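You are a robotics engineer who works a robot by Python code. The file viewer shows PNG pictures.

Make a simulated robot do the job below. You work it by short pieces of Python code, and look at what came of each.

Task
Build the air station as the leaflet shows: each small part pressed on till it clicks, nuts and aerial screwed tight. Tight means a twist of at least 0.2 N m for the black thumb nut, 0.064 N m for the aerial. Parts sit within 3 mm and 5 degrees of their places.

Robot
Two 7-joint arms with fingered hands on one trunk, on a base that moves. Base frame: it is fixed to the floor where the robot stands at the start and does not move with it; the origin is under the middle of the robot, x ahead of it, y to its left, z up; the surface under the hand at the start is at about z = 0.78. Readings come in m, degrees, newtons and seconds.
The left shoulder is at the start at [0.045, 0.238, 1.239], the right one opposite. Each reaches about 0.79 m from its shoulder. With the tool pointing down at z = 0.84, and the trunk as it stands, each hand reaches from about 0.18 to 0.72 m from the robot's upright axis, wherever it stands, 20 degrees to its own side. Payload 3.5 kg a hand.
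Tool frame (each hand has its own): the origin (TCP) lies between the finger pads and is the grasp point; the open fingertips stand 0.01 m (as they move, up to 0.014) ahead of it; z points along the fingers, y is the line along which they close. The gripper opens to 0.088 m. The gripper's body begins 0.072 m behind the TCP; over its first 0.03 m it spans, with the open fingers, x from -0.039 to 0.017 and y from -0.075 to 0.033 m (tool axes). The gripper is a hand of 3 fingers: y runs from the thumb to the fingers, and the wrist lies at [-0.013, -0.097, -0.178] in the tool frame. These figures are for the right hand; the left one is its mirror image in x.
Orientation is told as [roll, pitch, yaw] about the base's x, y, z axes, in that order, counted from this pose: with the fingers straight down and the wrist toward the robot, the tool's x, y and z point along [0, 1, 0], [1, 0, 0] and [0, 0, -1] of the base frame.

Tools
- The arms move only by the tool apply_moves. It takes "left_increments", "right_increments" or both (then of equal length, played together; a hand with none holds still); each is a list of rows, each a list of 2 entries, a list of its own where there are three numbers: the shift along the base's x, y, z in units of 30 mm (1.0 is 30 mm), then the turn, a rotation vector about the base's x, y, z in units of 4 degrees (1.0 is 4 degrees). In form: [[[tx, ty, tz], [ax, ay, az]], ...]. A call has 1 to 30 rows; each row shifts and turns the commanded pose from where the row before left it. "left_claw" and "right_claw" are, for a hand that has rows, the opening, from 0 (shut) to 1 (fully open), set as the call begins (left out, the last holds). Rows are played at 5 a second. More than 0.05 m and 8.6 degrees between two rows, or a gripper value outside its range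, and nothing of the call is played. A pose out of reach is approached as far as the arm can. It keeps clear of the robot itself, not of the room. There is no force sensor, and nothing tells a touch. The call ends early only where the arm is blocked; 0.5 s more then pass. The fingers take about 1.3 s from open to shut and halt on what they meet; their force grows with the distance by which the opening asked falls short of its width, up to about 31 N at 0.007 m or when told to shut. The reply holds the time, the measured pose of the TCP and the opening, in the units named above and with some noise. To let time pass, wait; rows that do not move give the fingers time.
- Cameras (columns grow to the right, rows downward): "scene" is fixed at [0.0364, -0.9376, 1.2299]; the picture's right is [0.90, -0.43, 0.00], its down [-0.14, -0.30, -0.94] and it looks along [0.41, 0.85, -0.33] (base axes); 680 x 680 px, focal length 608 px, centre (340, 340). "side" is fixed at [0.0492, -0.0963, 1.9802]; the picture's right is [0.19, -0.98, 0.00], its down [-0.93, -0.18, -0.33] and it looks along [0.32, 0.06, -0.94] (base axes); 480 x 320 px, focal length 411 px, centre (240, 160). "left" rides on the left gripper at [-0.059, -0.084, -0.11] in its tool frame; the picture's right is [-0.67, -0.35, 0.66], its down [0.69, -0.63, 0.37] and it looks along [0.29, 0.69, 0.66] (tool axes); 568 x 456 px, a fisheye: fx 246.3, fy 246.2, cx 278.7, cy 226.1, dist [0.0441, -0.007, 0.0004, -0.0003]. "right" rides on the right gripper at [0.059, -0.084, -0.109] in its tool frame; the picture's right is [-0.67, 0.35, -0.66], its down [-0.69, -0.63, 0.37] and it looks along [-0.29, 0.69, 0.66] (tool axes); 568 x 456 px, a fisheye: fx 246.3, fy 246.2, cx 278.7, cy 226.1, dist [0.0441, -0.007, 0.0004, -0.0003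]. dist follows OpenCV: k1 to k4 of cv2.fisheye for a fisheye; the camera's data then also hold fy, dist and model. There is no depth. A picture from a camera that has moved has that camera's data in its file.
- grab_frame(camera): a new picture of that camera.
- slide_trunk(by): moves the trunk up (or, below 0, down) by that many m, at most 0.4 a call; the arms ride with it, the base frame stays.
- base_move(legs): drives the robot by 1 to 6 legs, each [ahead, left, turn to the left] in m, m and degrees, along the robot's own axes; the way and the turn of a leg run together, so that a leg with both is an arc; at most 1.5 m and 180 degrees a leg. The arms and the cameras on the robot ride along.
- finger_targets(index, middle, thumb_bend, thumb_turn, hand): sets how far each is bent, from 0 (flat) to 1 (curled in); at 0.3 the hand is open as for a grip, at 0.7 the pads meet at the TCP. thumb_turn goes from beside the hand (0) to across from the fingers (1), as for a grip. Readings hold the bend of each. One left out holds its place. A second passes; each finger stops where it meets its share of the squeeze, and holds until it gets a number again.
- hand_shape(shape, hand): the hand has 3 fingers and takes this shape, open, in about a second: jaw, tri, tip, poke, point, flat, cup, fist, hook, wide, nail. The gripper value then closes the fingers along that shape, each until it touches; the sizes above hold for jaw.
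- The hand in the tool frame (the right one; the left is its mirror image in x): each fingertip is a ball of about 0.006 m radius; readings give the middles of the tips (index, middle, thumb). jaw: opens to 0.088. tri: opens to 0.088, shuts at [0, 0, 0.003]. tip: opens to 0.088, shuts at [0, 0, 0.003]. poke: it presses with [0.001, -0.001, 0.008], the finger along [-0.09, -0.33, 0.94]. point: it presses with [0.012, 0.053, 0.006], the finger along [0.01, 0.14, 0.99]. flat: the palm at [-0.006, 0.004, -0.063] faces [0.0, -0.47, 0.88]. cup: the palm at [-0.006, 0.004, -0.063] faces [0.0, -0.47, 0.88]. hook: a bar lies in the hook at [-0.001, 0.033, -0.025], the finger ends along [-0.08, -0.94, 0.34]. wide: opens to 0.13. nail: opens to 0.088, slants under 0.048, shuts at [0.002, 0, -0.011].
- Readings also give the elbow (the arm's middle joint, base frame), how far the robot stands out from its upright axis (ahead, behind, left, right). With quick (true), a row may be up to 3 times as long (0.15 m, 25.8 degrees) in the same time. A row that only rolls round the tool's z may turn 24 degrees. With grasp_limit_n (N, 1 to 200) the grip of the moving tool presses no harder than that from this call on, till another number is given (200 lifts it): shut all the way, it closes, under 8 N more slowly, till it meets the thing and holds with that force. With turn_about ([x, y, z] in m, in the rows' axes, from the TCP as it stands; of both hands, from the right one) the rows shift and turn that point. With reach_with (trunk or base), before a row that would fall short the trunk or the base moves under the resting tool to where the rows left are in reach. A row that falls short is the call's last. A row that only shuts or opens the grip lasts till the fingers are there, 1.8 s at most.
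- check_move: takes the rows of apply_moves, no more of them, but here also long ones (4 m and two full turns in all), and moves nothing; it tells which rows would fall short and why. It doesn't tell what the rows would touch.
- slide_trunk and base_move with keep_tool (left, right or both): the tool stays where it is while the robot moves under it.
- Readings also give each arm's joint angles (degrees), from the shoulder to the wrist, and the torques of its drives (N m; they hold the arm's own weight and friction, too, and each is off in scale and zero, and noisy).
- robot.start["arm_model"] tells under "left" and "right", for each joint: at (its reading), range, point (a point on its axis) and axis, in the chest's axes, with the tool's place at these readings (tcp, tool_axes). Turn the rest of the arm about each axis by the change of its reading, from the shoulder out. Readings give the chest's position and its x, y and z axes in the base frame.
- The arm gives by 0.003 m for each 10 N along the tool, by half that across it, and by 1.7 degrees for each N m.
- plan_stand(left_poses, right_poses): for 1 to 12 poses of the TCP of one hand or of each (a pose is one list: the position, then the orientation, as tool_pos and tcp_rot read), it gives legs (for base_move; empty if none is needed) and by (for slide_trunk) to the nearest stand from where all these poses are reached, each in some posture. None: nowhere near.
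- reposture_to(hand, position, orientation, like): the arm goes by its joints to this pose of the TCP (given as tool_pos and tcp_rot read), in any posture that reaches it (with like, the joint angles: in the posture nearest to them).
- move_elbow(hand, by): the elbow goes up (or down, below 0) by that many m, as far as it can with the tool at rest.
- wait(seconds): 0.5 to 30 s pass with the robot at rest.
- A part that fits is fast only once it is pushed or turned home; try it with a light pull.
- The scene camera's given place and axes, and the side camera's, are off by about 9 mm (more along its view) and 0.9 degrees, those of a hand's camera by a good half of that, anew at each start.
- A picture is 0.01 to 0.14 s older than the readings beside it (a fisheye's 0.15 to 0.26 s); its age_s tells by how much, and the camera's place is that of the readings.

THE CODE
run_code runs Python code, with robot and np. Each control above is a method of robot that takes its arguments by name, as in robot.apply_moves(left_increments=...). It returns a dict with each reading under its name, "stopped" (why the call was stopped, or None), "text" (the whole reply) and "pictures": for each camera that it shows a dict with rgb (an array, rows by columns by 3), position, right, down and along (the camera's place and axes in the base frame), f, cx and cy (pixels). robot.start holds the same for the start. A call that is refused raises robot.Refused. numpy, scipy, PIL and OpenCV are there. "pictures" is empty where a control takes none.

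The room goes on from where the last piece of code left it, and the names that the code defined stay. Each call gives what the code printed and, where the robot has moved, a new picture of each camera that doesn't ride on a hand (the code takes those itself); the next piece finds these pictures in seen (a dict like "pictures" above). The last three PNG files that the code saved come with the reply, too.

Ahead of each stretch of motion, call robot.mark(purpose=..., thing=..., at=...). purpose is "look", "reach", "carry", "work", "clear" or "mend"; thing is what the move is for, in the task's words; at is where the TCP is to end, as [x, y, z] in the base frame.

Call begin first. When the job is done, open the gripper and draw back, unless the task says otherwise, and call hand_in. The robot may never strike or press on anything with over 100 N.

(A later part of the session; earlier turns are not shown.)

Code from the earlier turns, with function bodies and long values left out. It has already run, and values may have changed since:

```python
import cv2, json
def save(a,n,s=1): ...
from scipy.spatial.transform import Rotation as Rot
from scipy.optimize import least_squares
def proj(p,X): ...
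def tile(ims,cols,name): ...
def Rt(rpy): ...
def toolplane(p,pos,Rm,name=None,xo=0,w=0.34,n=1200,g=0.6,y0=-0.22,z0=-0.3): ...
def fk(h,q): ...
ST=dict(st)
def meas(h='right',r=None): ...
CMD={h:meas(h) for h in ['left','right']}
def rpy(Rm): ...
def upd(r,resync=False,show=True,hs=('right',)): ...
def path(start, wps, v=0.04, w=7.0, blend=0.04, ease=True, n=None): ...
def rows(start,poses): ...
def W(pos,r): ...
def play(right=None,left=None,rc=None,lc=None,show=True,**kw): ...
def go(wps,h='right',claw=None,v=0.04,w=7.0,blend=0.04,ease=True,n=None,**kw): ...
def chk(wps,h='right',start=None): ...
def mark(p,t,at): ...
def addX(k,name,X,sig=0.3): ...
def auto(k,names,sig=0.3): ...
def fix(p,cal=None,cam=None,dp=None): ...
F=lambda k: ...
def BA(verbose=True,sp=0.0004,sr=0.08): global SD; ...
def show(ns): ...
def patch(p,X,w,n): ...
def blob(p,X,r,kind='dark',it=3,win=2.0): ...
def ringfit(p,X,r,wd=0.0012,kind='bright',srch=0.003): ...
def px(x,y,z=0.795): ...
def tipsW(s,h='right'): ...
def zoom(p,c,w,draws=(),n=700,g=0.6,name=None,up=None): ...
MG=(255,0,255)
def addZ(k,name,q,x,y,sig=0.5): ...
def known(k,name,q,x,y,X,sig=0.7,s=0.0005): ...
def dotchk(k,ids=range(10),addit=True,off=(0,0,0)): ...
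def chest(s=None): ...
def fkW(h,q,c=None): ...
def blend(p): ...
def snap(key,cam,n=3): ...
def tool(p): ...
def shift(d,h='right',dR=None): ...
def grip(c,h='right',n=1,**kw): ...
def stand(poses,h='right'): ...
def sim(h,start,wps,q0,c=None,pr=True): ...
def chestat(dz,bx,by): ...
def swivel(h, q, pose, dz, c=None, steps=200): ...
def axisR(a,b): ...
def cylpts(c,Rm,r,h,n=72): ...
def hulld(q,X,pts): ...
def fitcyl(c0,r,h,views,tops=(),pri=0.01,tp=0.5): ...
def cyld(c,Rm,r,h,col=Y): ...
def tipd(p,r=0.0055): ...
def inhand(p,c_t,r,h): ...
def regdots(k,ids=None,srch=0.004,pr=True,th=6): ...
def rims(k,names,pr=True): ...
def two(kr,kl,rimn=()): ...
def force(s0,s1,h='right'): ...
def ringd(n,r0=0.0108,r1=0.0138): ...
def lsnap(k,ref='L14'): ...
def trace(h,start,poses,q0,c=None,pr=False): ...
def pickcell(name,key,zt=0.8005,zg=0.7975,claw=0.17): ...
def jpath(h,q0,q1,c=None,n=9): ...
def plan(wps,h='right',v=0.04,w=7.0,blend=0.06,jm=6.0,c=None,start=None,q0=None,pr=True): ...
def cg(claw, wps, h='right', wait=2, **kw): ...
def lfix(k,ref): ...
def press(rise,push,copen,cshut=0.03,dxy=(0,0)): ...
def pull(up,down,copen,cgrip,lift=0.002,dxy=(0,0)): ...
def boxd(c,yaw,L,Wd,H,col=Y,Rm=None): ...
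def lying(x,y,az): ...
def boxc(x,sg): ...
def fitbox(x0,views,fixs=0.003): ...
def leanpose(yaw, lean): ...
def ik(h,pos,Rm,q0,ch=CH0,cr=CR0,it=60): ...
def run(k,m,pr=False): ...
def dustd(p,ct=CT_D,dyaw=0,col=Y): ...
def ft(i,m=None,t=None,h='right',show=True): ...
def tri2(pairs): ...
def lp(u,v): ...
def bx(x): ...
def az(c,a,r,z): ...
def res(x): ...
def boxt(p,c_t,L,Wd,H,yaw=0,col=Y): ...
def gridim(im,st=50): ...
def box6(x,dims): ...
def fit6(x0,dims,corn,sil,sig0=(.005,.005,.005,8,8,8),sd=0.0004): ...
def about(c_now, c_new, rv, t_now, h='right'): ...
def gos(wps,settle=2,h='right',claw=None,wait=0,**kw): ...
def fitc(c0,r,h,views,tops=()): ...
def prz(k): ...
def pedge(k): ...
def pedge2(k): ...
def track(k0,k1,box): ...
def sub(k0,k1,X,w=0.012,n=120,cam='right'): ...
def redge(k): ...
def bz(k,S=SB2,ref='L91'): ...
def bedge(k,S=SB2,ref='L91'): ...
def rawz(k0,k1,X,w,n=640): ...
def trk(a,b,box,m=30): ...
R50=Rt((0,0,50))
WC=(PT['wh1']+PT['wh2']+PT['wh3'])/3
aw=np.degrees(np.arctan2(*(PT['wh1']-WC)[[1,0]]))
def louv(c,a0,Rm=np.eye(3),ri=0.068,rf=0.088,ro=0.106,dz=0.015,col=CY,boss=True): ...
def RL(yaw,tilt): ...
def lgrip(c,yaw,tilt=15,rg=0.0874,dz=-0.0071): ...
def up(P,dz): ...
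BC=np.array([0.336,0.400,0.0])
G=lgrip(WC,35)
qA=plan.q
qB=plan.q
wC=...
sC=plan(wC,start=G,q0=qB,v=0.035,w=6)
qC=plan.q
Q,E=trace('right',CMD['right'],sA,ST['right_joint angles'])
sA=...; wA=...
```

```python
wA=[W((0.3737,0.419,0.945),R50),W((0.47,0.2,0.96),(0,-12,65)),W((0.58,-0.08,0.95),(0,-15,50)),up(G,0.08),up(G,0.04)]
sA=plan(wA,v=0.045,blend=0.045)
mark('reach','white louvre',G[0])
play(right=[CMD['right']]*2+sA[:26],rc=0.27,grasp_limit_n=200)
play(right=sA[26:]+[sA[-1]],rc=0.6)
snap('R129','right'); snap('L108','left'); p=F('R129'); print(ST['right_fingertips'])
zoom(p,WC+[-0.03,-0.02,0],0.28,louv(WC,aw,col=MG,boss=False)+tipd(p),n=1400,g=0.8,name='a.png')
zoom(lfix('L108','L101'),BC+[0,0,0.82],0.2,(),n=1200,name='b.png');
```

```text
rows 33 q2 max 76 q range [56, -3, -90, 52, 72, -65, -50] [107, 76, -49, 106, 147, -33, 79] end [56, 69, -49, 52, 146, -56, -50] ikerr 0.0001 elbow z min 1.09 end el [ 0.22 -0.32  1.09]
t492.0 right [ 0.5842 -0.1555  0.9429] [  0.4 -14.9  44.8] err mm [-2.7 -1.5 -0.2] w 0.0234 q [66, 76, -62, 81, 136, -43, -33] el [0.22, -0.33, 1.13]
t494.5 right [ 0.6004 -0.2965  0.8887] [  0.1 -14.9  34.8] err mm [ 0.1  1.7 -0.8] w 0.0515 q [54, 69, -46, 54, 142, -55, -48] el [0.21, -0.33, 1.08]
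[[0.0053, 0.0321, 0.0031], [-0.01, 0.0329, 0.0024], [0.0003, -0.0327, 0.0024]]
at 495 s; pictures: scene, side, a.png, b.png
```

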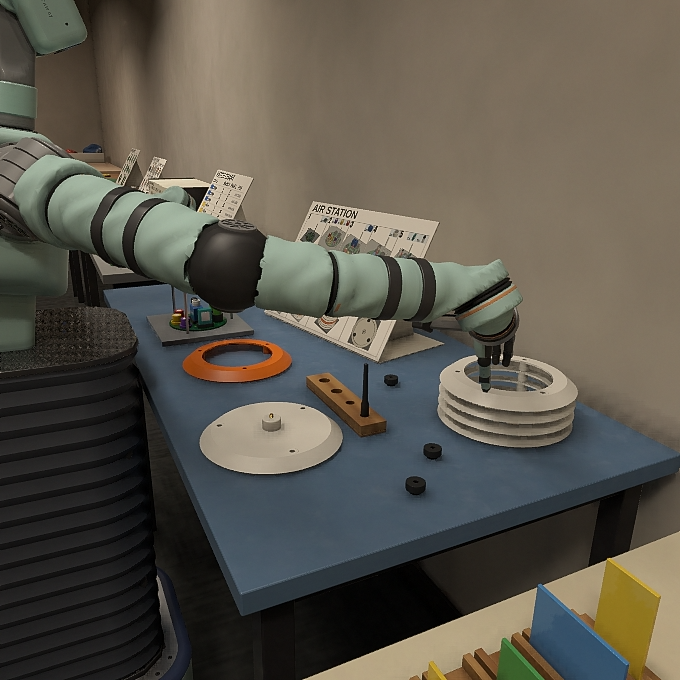

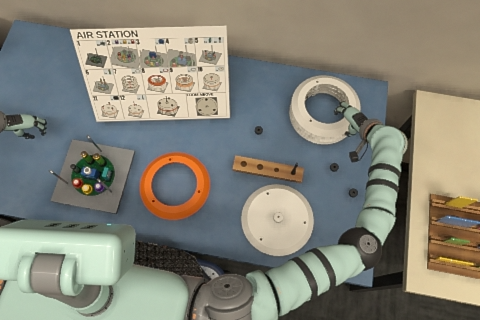

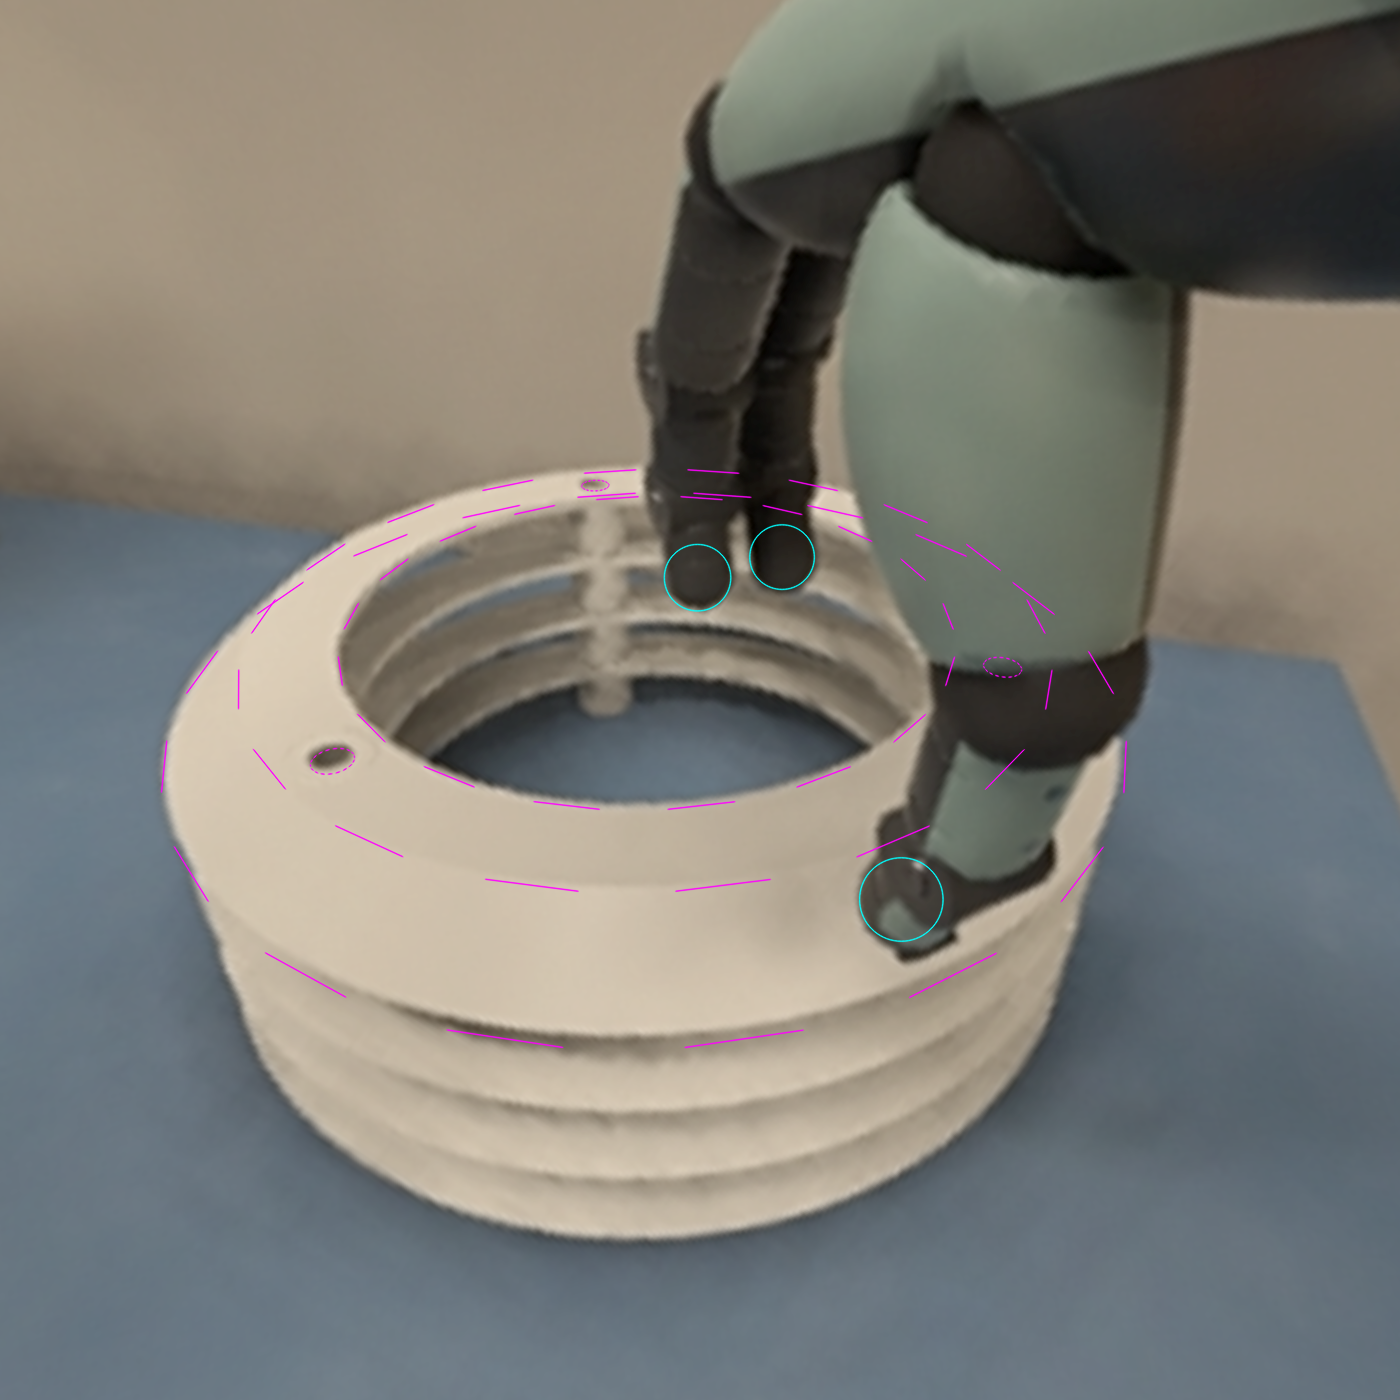

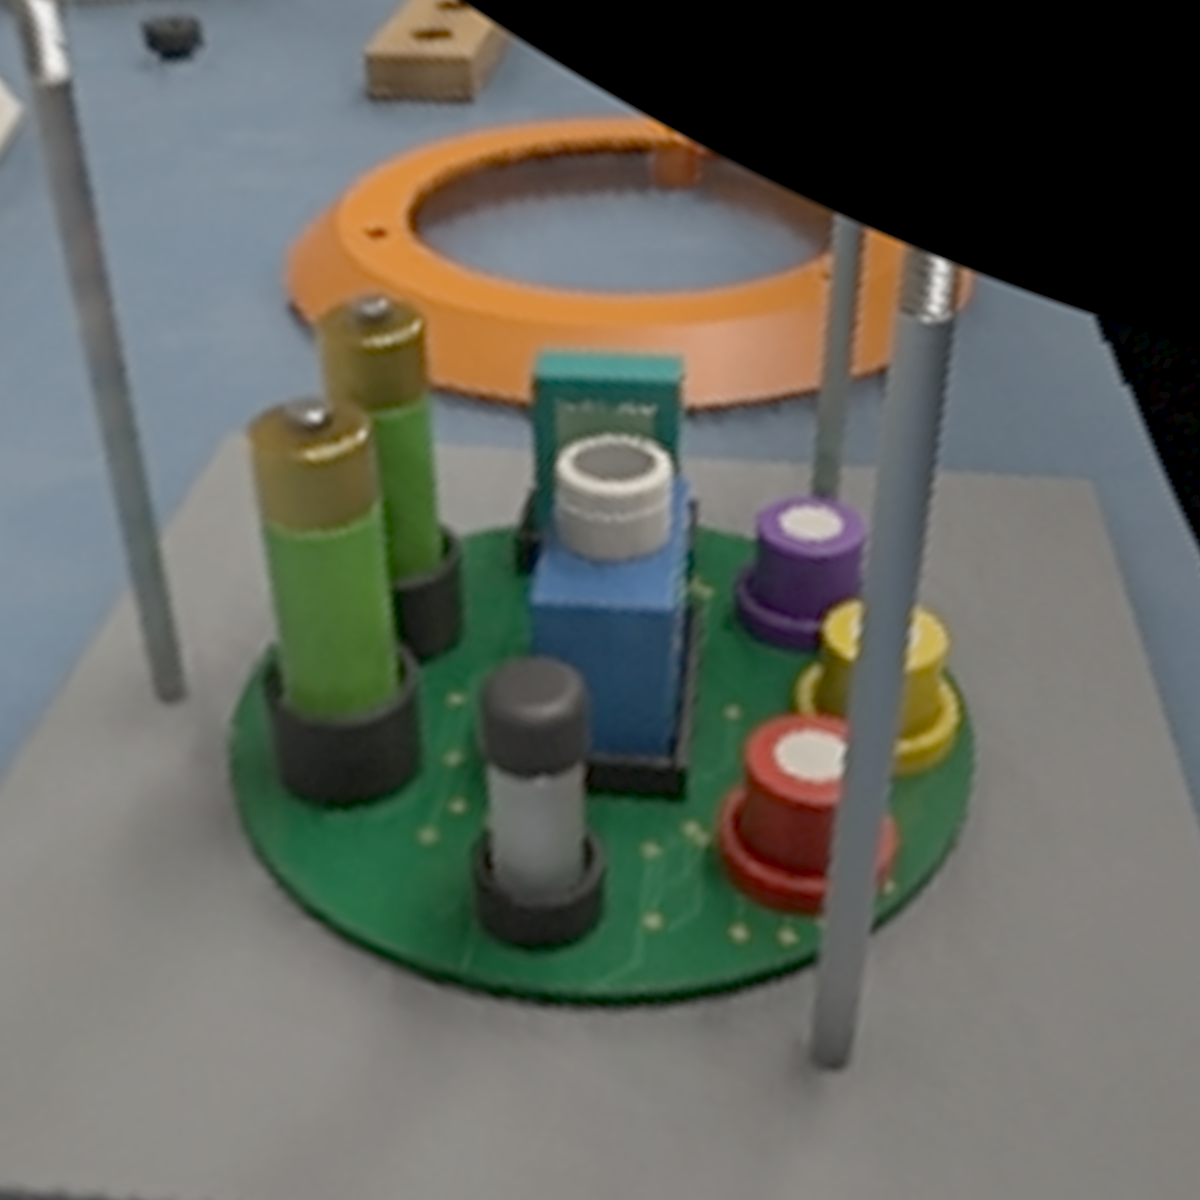

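```python
from scipy.ndimage import map_coordinates, gaussian_filter
RI,RF,RO,DZ=0.068,0.088,0.1055,0.0147
def lpose(x): return x[:3],Rot.from_rotvec([x[3],x[4],0]).as_matrix()@Rot.from_rotvec([0,0,x[5]]).as_matrix()
def lpts(x,r,z,a):
    c,Rm=lpose(x); a=np.asarray(a,float); return c+np.stack([r*np.cos(a),r*np.sin(a),z+0*a],-1)@Rm.T
def ldraw(x,col=MG,boss=False,ri=RI):
    c,Rm=lpose(x); return louv(c,0,Rm,ri=ri,ro=RO,dz=DZ,col=col,boss=boss)
def lfit(x0,views,pri=(0.01,0.01,0.01,0.1,0.1,0.1),pr=True,par=None):
    # views: list of (q, {'in':[uv..],'out':[uv..],'flat':[..],'holes':{k:uv},'boss':{k:uv}}, sigma)
    A=np.radians(np.arange(0,360,0.5)); x0=np.array(x0,float)
    def dist(U,pts):
        pts=np.array(pts,float); d=np.linalg.norm(U[None]-pts[:,None],axis=2); j=d.argmin(1); t=U[(j+1)%len(U)]-U[j-1]; t/=np.linalg.norm(t,axis=1)[:,None]
        e=pts-U[j]; return e[:,0]*t[:,1]-e[:,1]*t[:,0]
    def res(x):
        out=[]
        for q,o,s in views:
            for key,(r,z) in {'in':(RI,0),'flat':(RF,0),'out':(RO,-DZ)}.items():
                if key in o and len(o[key]): out+=list(dist(proj(q,lpts(x,r,z,A)),o[key])/s)
            for k,uv in o.get('holes',{}).items(): out+=list((proj(q,lpts(x,0.078,0,np.radians(120*k)))-uv)*2/s)
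            for k,uv in o.get('boss',{}).items(): out+=list((proj(q,lpts(x,0.078,-0.019,np.radians(120*k)))-uv)/s)
        return np.array(out+list((x-x0)/np.array(pri)))
    s=least_squares(res,x0,x_scale=[.001]*3+[.01]*3,loss='soft_l1',f_scale=1.5)
    if pr: print('c',s.x[:3].round(4),'tilt deg',np.degrees(s.x[3:5]).round(2),'yaw %.2f'%np.degrees(s.x[5]),'n',len(s.fun),'rms %.2f'%np.sqrt(np.mean(s.fun**2)),'med %.2f'%np.median(abs(s.fun)))
    return s.x
def ledges(q,x,key,arcs,srch=10,sign=1,thr=1.0,ch=None,step=4):
    # find the model edge in virtual view q; arcs in ring azimuth (deg); sign +1: brighter on the ring's side
    r,z={'in':(RI,0),'flat':(RF,0),'out':(RO,-DZ)}[key]; g=q['rgb'].astype(float); g=g.mean(2) if ch is None else g@np.array(ch,float); g=gaussian_filter(g,1.5)
    out=[]
    for a0,a1 in arcs:
        a=np.radians(np.arange(a0,a1+0.1,step)); U=proj(q,lpts(x,r,z,a)); T=proj(q,lpts(x,r,z,a+0.01))-U; T/=np.linalg.norm(T,axis=1)[:,None]; N=np.stack([T[:,1],-T[:,0]],1)
        V=proj(q,lpts(x,r+(0.001 if key=='in' else -0.001),z+(0.0008 if key=='out' else 0),a))-U; N*=np.sign((V*N).sum(1))[:,None]
        ss=np.arange(-srch,srch+0.01,0.5)
        for u,t,n_ in zip(U,T,N):
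            P=u[None,None]+ss[:,None,None]*n_+np.arange(-4,5,2)[None,:,None]*t
            if P.min()<0 or P.max()>len(g)-1: continue
            v=map_coordinates(g,[P[...,1],P[...,0]],order=1).mean(1); d=np.gradient(v,0.5)*sign; j=d.argmax()
            if d[j]<thr or j in (0,len(ss)-1): continue
            m=abs(ss-ss[j])<=4; w=(d[m]-0.5*d[j]).clip(0); out.append(u+n_*(w*ss[m]).sum()/w.sum())
    return np.array(out).reshape(-1,2)
def lhole(q,x,k,it=3,ch=None):
    g=q['rgb'].astype(float); g=g.mean(2) if ch is None else g@np.array(ch,float); c,Rm=lpose(x); h=lpts(x,0.078,0,np.radians(120*k)); n=41; s_=np.linspace(-0.0075,0.0075,n); a,b=np.meshgrid(s_,s_); m=np.hypot(a,b)<0.0075
    for i in range(it):
        X=h+a[...,None]*Rm[:,0]+b[...,None]*Rm[:,1]; U=proj(q,X); v=map_coordinates(g,[U[...,1],U[...,0]],order=1); bg=np.percentile(v[m],70); w=(bg-v-0.25*(bg-v[m].min())).clip(0,0.35*(bg-v[m].min()))*m
        h=h+(w*a).sum()/w.sum()*Rm[:,0]+(w*b).sum()/w.sum()*Rm[:,1]
    return proj(q,h)
def showfit(q,x,o,name=None,boss=False,extra=()):
    im=q['rgb'].copy()
    for key in ('in','out','flat'):
        for u in o.get(key,[]): cv2.circle(im,tuple(np.round(u).astype(int).tolist()),2,(0,255,0),-1)
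    for u in o.get('holes',{}).values(): cv2.drawMarker(im,tuple(np.round(u).astype(int).tolist()),(0,255,0),cv2.MARKER_CROSS,9,1)
    for d in ldraw(x,boss=boss)+list(extra):
        if d[0]=='circ':
            t=np.linspace(0,2*np.pi,73); Rm=d[3] if len(d)>4 else np.eye(3); U=proj(q,np.array(d[1])+d[2]*np.stack([np.cos(t),np.sin(t),0*t],1)@Rm.T)
            for a,b in zip(U[:-1:2],U[1::2]): cv2.line(im,tuple(np.round(a*16).astype(int).tolist()),tuple(np.round(b*16).astype(int).tolist()),d[-1],1,cv2.LINE_AA,4)
        elif d[0]=='line': cv2.polylines(im,[np.round(proj(q,np.array(d[1]))*16).astype(np.int32)],False,d[-1],1,cv2.LINE_AA,4)
    if name: save(im,name)
    return im
xw=np.array([*WC,0,0,np.radians(aw)])
q=zoom(p,WC+[-0.03,-0.02,0],0.28,(),n=1400,g=0.8)
o={'in':ledges(q,xw,'in',[(20,220)]),'out':ledges(q,xw,'out',[(70,160)],srch=14),'holes':{0:lhole(q,xw,0),1:lhole(q,xw,1)}}
x=lfit(xw,[(q,o,1.5)]); x=lfit(xw,[(q,o,1.5)],pri=(0.01,0.01,0.01,1e-4,1e-4,0.1)); showfit(q,x,o,'a.png');
```

```text
c [ 0.6743 -0.2475  0.8556] tilt deg [0.23 0.55] yaw 29.15 n 84 rms 2.09 med 0.35
c [ 0.6742 -0.2477  0.8563] tilt deg [0. 0.] yaw 29.06 n 84 rms 2.31 med 0.43
at 495 s; pictures: a.png
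```

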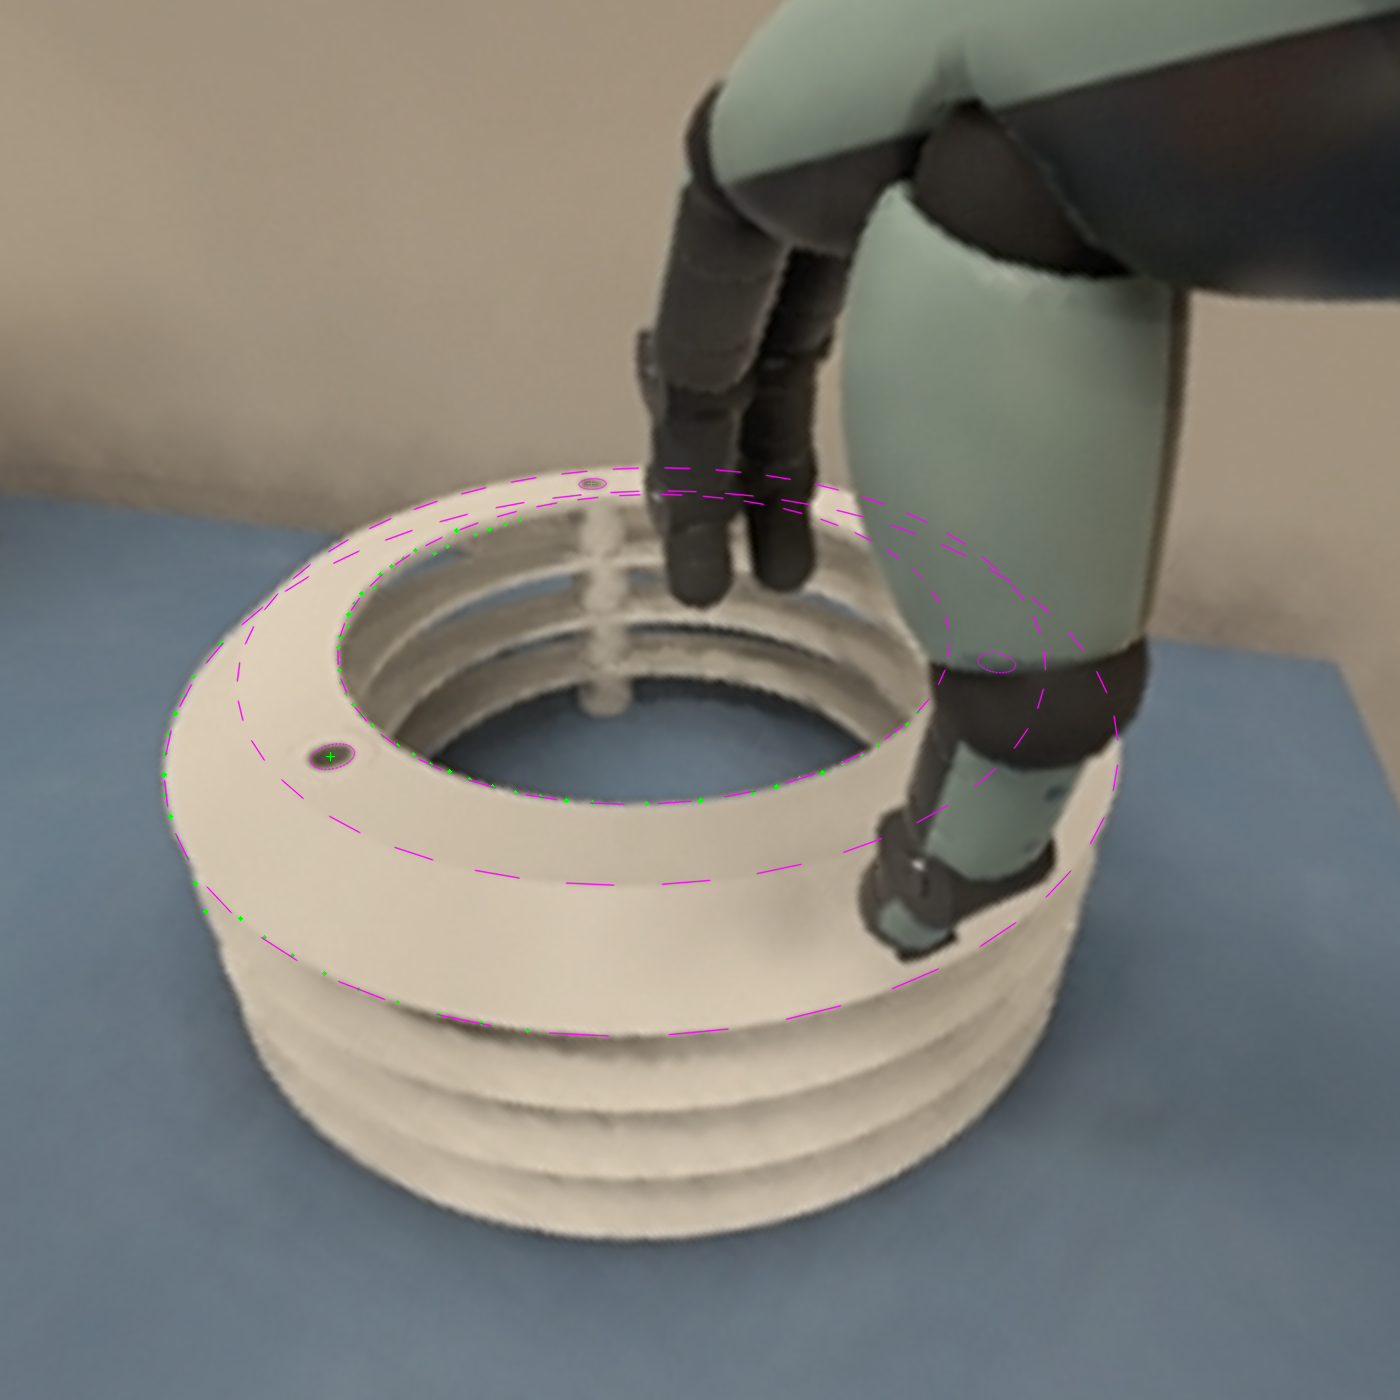

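```python
xw=x.copy(); WC=xw[:3].copy()
G=lgrip(WC,35); err=tool(p)[0]-CMD['right'][0]; print(err)
gos([(G[0]-err*0.8,G[1])],settle=2,v=0.012)
snap('R130','right'); p=F('R130'); t,Rm=tool(p)
def tipsrz(p,x):
    t,Rm=tool(p); c,Rr_=lpose(x); out=[]
    for f in p['st']['right_fingertips']:
        v=Rr_.T@(t+Rm@np.array(f)-c); out.append((round(np.hypot(*v[:2])*1000,1),round(v[2]*1000,1),round(np.degrees(np.arctan2(v[1],v[0]))%360,1)))
    return np.array(out).tolist()
q=zoom(p,WC+[-0.04,-0.025,0],0.28,(),n=1400,g=0.8)
o={'in':ledges(q,xw,'in',[(90,220)]),'out':ledges(q,xw,'out',[(70,150)],srch=14),'holes':{0:lhole(q,xw,0),1:lhole(q,xw,1)}}
x=lfit(xw,[(q,o,1.5)],pri=(0.01,0.01,0.01,1e-4,1e-4,0.1)); print(tipsrz(p,x)); showfit(q,x,o,'a.png');
```

```text
[-0.0001  0.0021 -0.0004]
t496.3 right [ 0.6025 -0.2956  0.8471] [  0.1 -14.9  34.8] err mm [ 0.4  3.1 -2.5] w 0.0515 q [52, 64, -44, 48, 142, -55, -53] el [0.22, -0.31, 1.06]
c [ 0.6748 -0.2478  0.855 ] tilt deg [0. 0.] yaw 28.92 n 57 rms 1.57 med 0.37
[[55.8, -2.6, 178.0], [55.2, -1.7, 193.8], [118.1, -18.6, 184.6]]
at 496 s; pictures: scene, side, a.png
```

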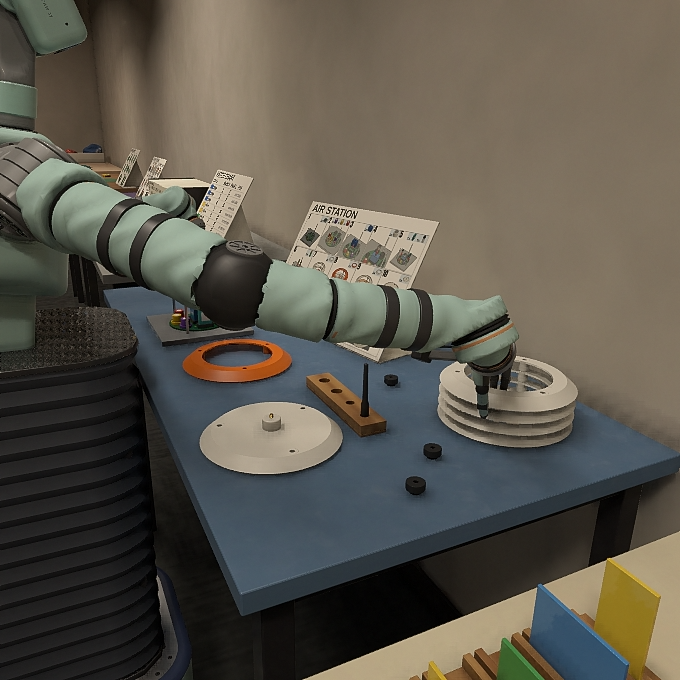

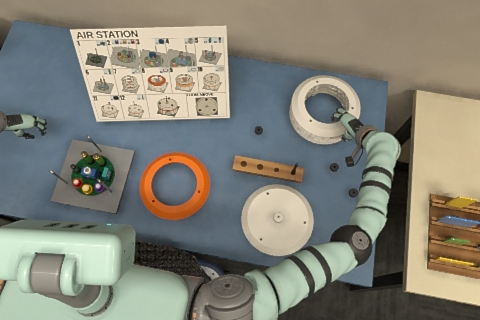

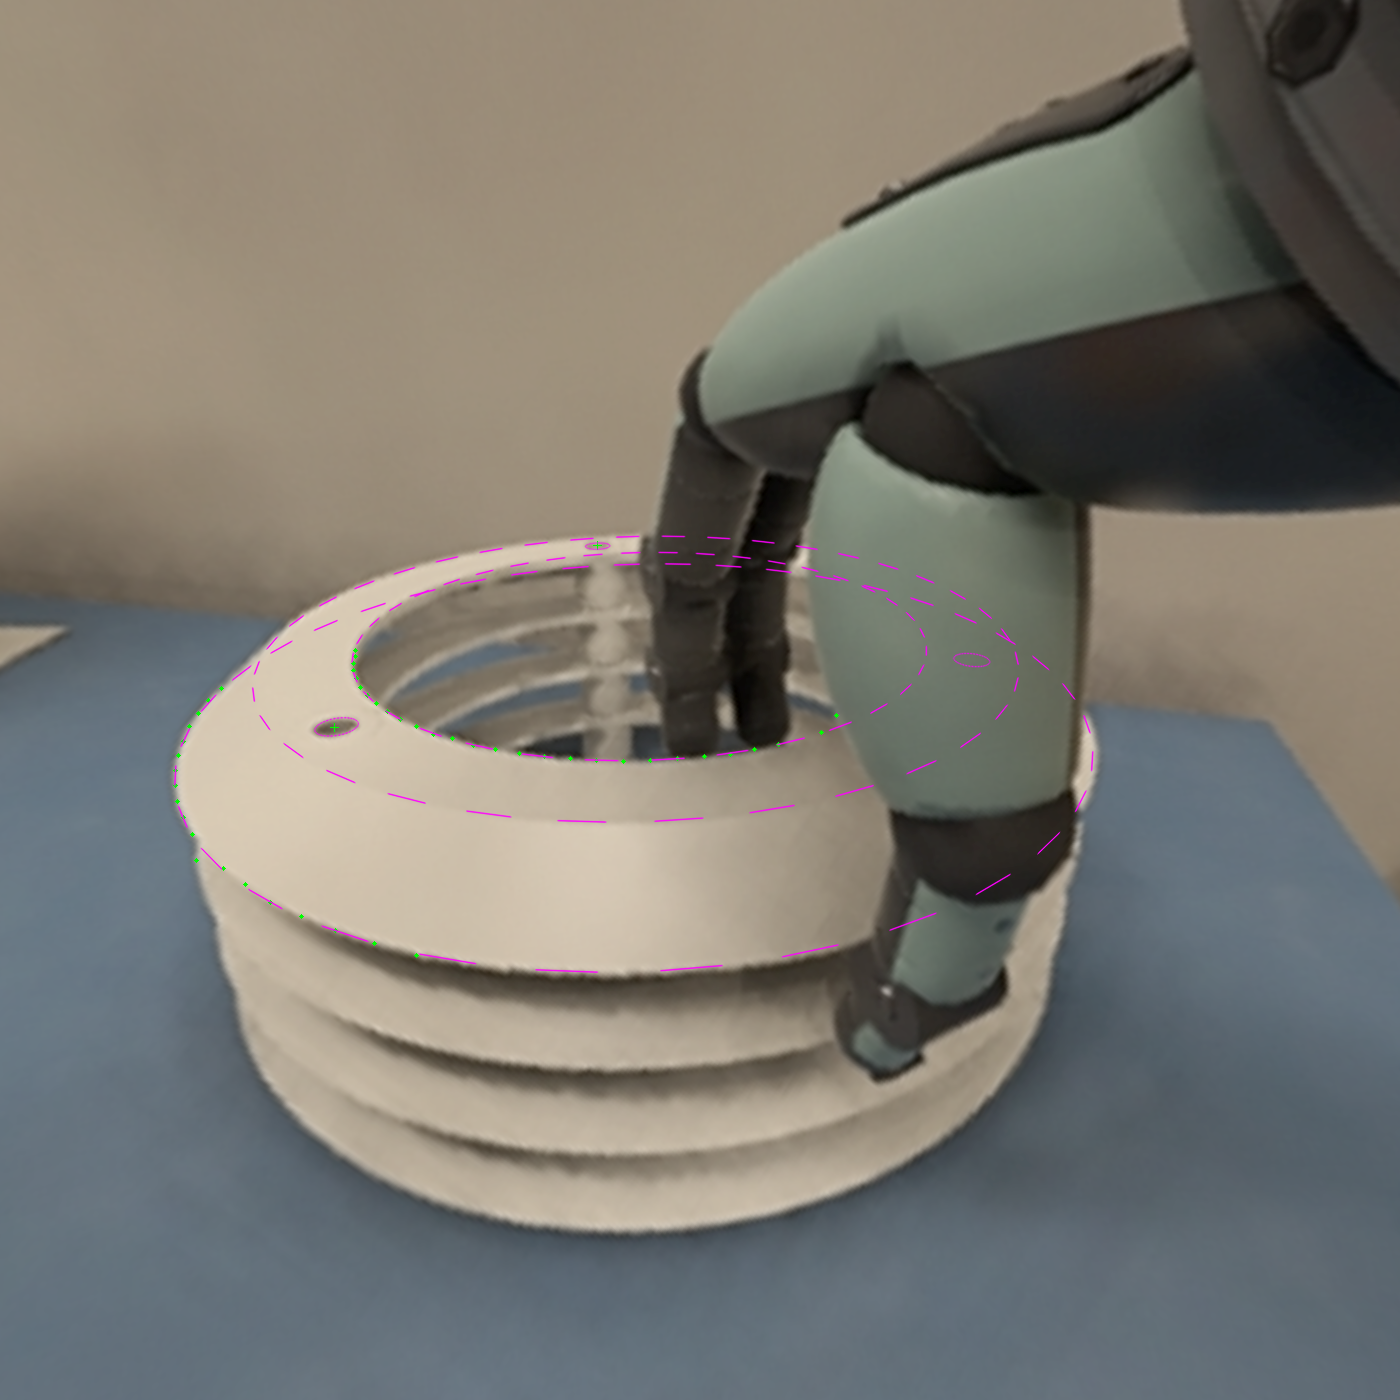

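```python
grip(0.0,grasp_limit_n=6)
snap('R131','right'); p=F('R131')
def ringnow(p,x0,ins=[(90,210)],outs=[(70,150)],pri=(0.01,0.01,0.01,0.1,0.1,0.1),name='a.png',srch=14,holes=(0,1),ch=None,extra=(),it=2,flat=()):
    c,Rr_=lpose(x0); t,Rm=tool(p); q=zoom(p,0.45*c+0.55*t,0.28,(),n=1400,g=0.8); x=np.array(x0)
    for i in range(it):
        o={'in':ledges(q,x,'in',ins,srch=srch if i==0 else 6,ch=ch),'out':ledges(q,x,'out',outs,srch=srch if i==0 else 6,ch=ch),'holes':{k:lhole(q,x,k,ch=ch) for k in holes}}
        x=lfit(x0,[(q,o,1.5)],pri=pri,pr=i==it-1)
    print('tips r,z,az',tipsrz(p,x)); showfit(q,x,o,name,extra=extra); ringnow.q=q; ringnow.o=o
    return x
x=ringnow(p,x)
```

```text
t497.6 right [ 0.6026 -0.2955  0.8471] [  0.1 -14.9  34.8] err mm [ 0.5  3.2 -2.5] w 0.0326 q [52, 64, -44, 48, 142, -55, -53] el [0.22, -0.31, 1.06]
c [ 0.6734 -0.2489  0.8558] tilt deg [ 0.18 -0.03] yaw 28.79 n 57 rms 0.60 med 0.23
tips r,z,az [[62.0, -6.0, 179.1], [67.2, -8.3, 191.9], [110.6, -18.6, 184.8]]
at 498 s; pictures: scene, side, a.png
```

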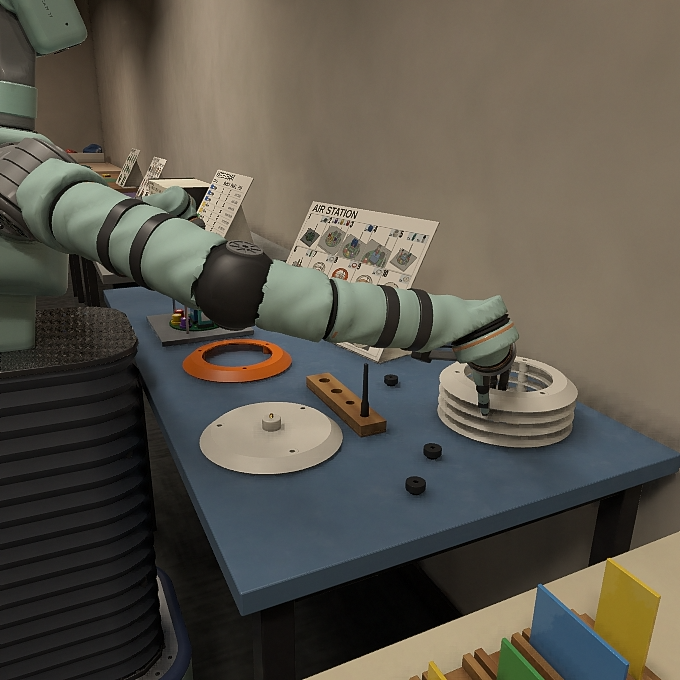

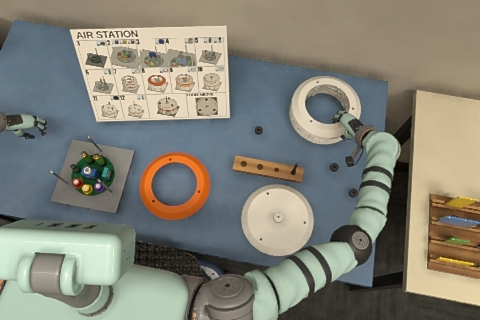

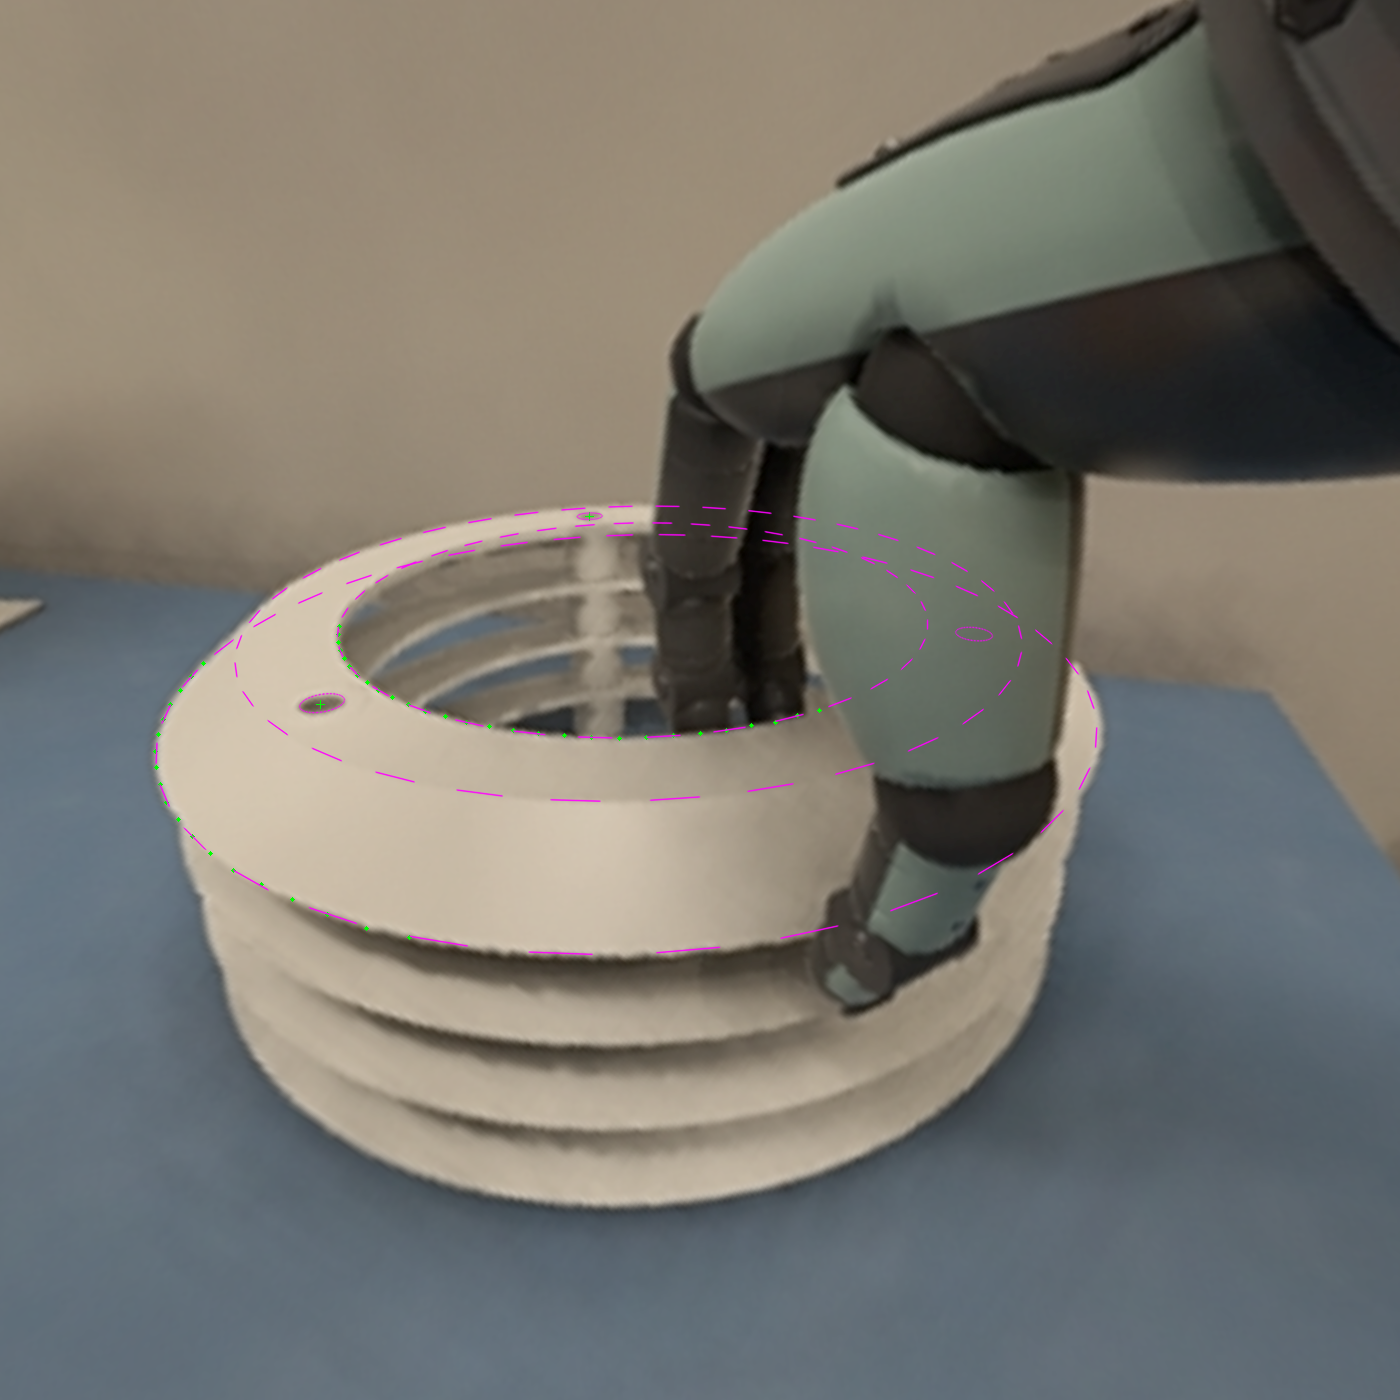

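```python
mark('carry','white louvre',lgrip((0.336,0.40,0.812),126)[0])
x0=x.copy(); t0,R0_=tool(p)
gos([shift([0,0,0.012])],settle=2,v=0.004,ease=False)
snap('R132','right'); p=F('R132'); t,Rm=tool(p); x0[:3]+=t-t0
x=ringnow(p,x0,srch=30,it=3)
```

```text
t499.1 right [ 0.6024 -0.2963  0.8593] [  0.1 -14.9  34.8] err mm [ 0.3  2.4 -2.3] w 0.0266 q [53, 65, -44, 49, 142, -56, -51] el [0.22, -0.31, 1.06]
c [ 0.6753 -0.2437  0.8671] tilt deg [-9.23 -3.64] yaw 31.91 n 44 rms 1.80 med 0.87
tips r,z,az [[71.6, -8.9, 178.5], [74.8, -10.5, 189.4], [107.2, -19.7, 181.7]]
at 499 s; pictures: scene, side, a.png
```

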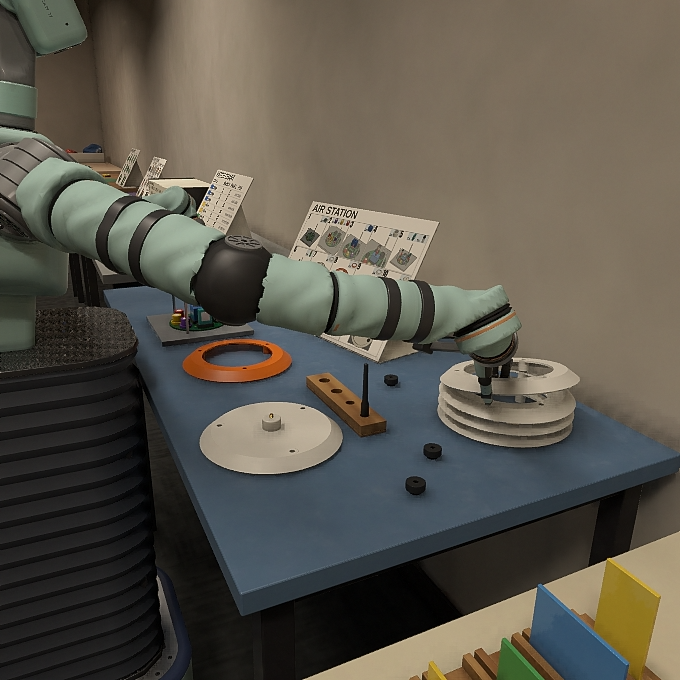

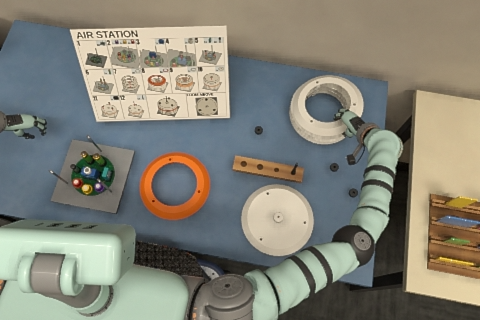

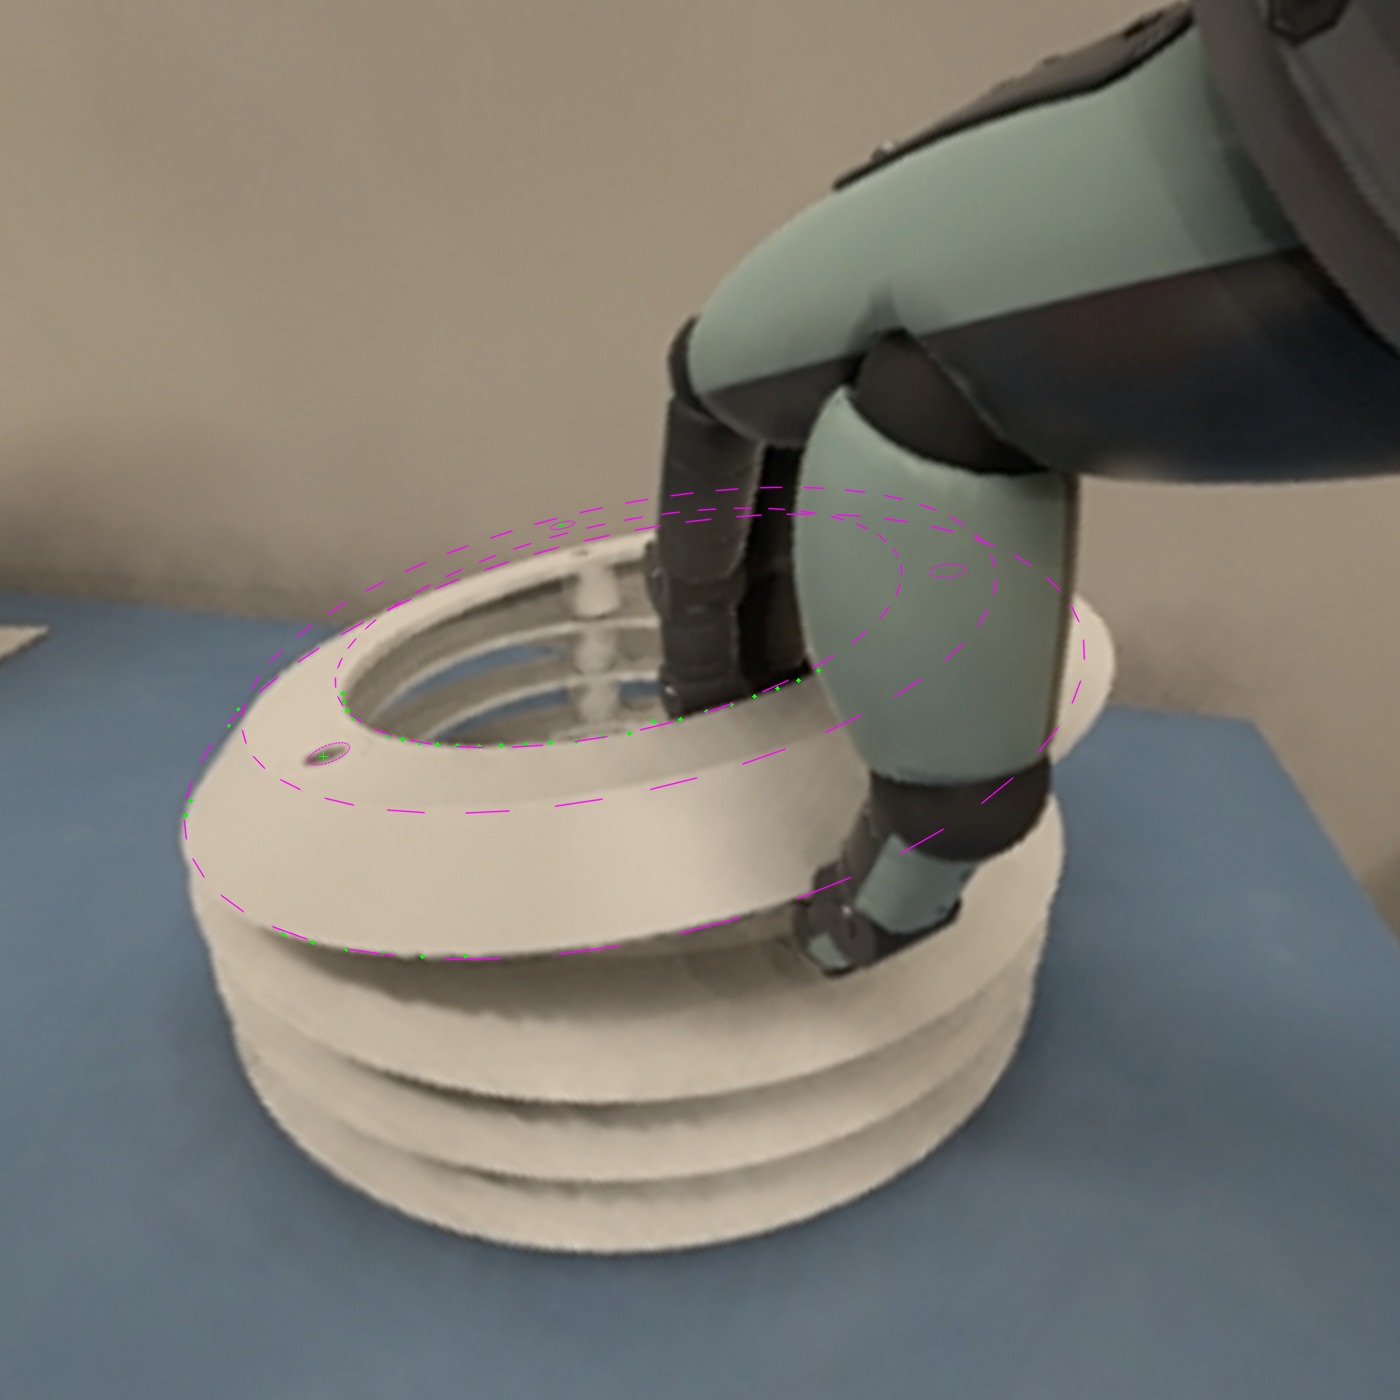

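```python
q=ringnow.q
o={'in':np.array([(345,700),(400,740),(500,746),(600,738),(700,714),(800,680)],float),'out':np.array([(183,830),(310,941),(425,957),(560,953),(700,925),(780,903),(1113,665),(1090,725)],float),'holes':{0:np.array([582.,552]),1:np.array([325.,755])}}
x1=lfit(x0,[(q,o,1.5)],pri=(0.02,0.02,0.02,0.5,0.5,0.2))
x=ringnow(p,x1,srch=6,it=2,outs=[(80,190)],pri=(0.02,0.02,0.02,0.5,0.5,0.2))
print([lpts(x,0.078,-0.019,np.radians(120*k)).round(4) for k in range(3)], ST['right_fingertips'],ST['right_bend'])
```

```text
c [ 0.6711 -0.2483  0.8652] tilt deg [-10.87   0.65] yaw 29.87 n 24 rms 0.84 med 0.36
c [ 0.6719 -0.2477  0.865 ] tilt deg [-10.68   0.46] yaw 29.98 n 60 rms 0.79 med 0.30
tips r,z,az [[66.0, -11.3, 179.0], [69.0, -12.9, 190.8], [100.7, -24.6, 182.9]]
[array([ 0.7393, -0.213 ,  0.8386]), array([ 0.6042, -0.2128,  0.8397]), array([ 0.6718, -0.3279,  0.8608])] [[0.0051, 0.0177, 0.0035], [-0.0089, 0.015, 0.0019], [0.0002, -0.0195, 0.0026]] [0.6, 0.63, 0.55, 1.0]
at 499 s; pictures: a.png
```

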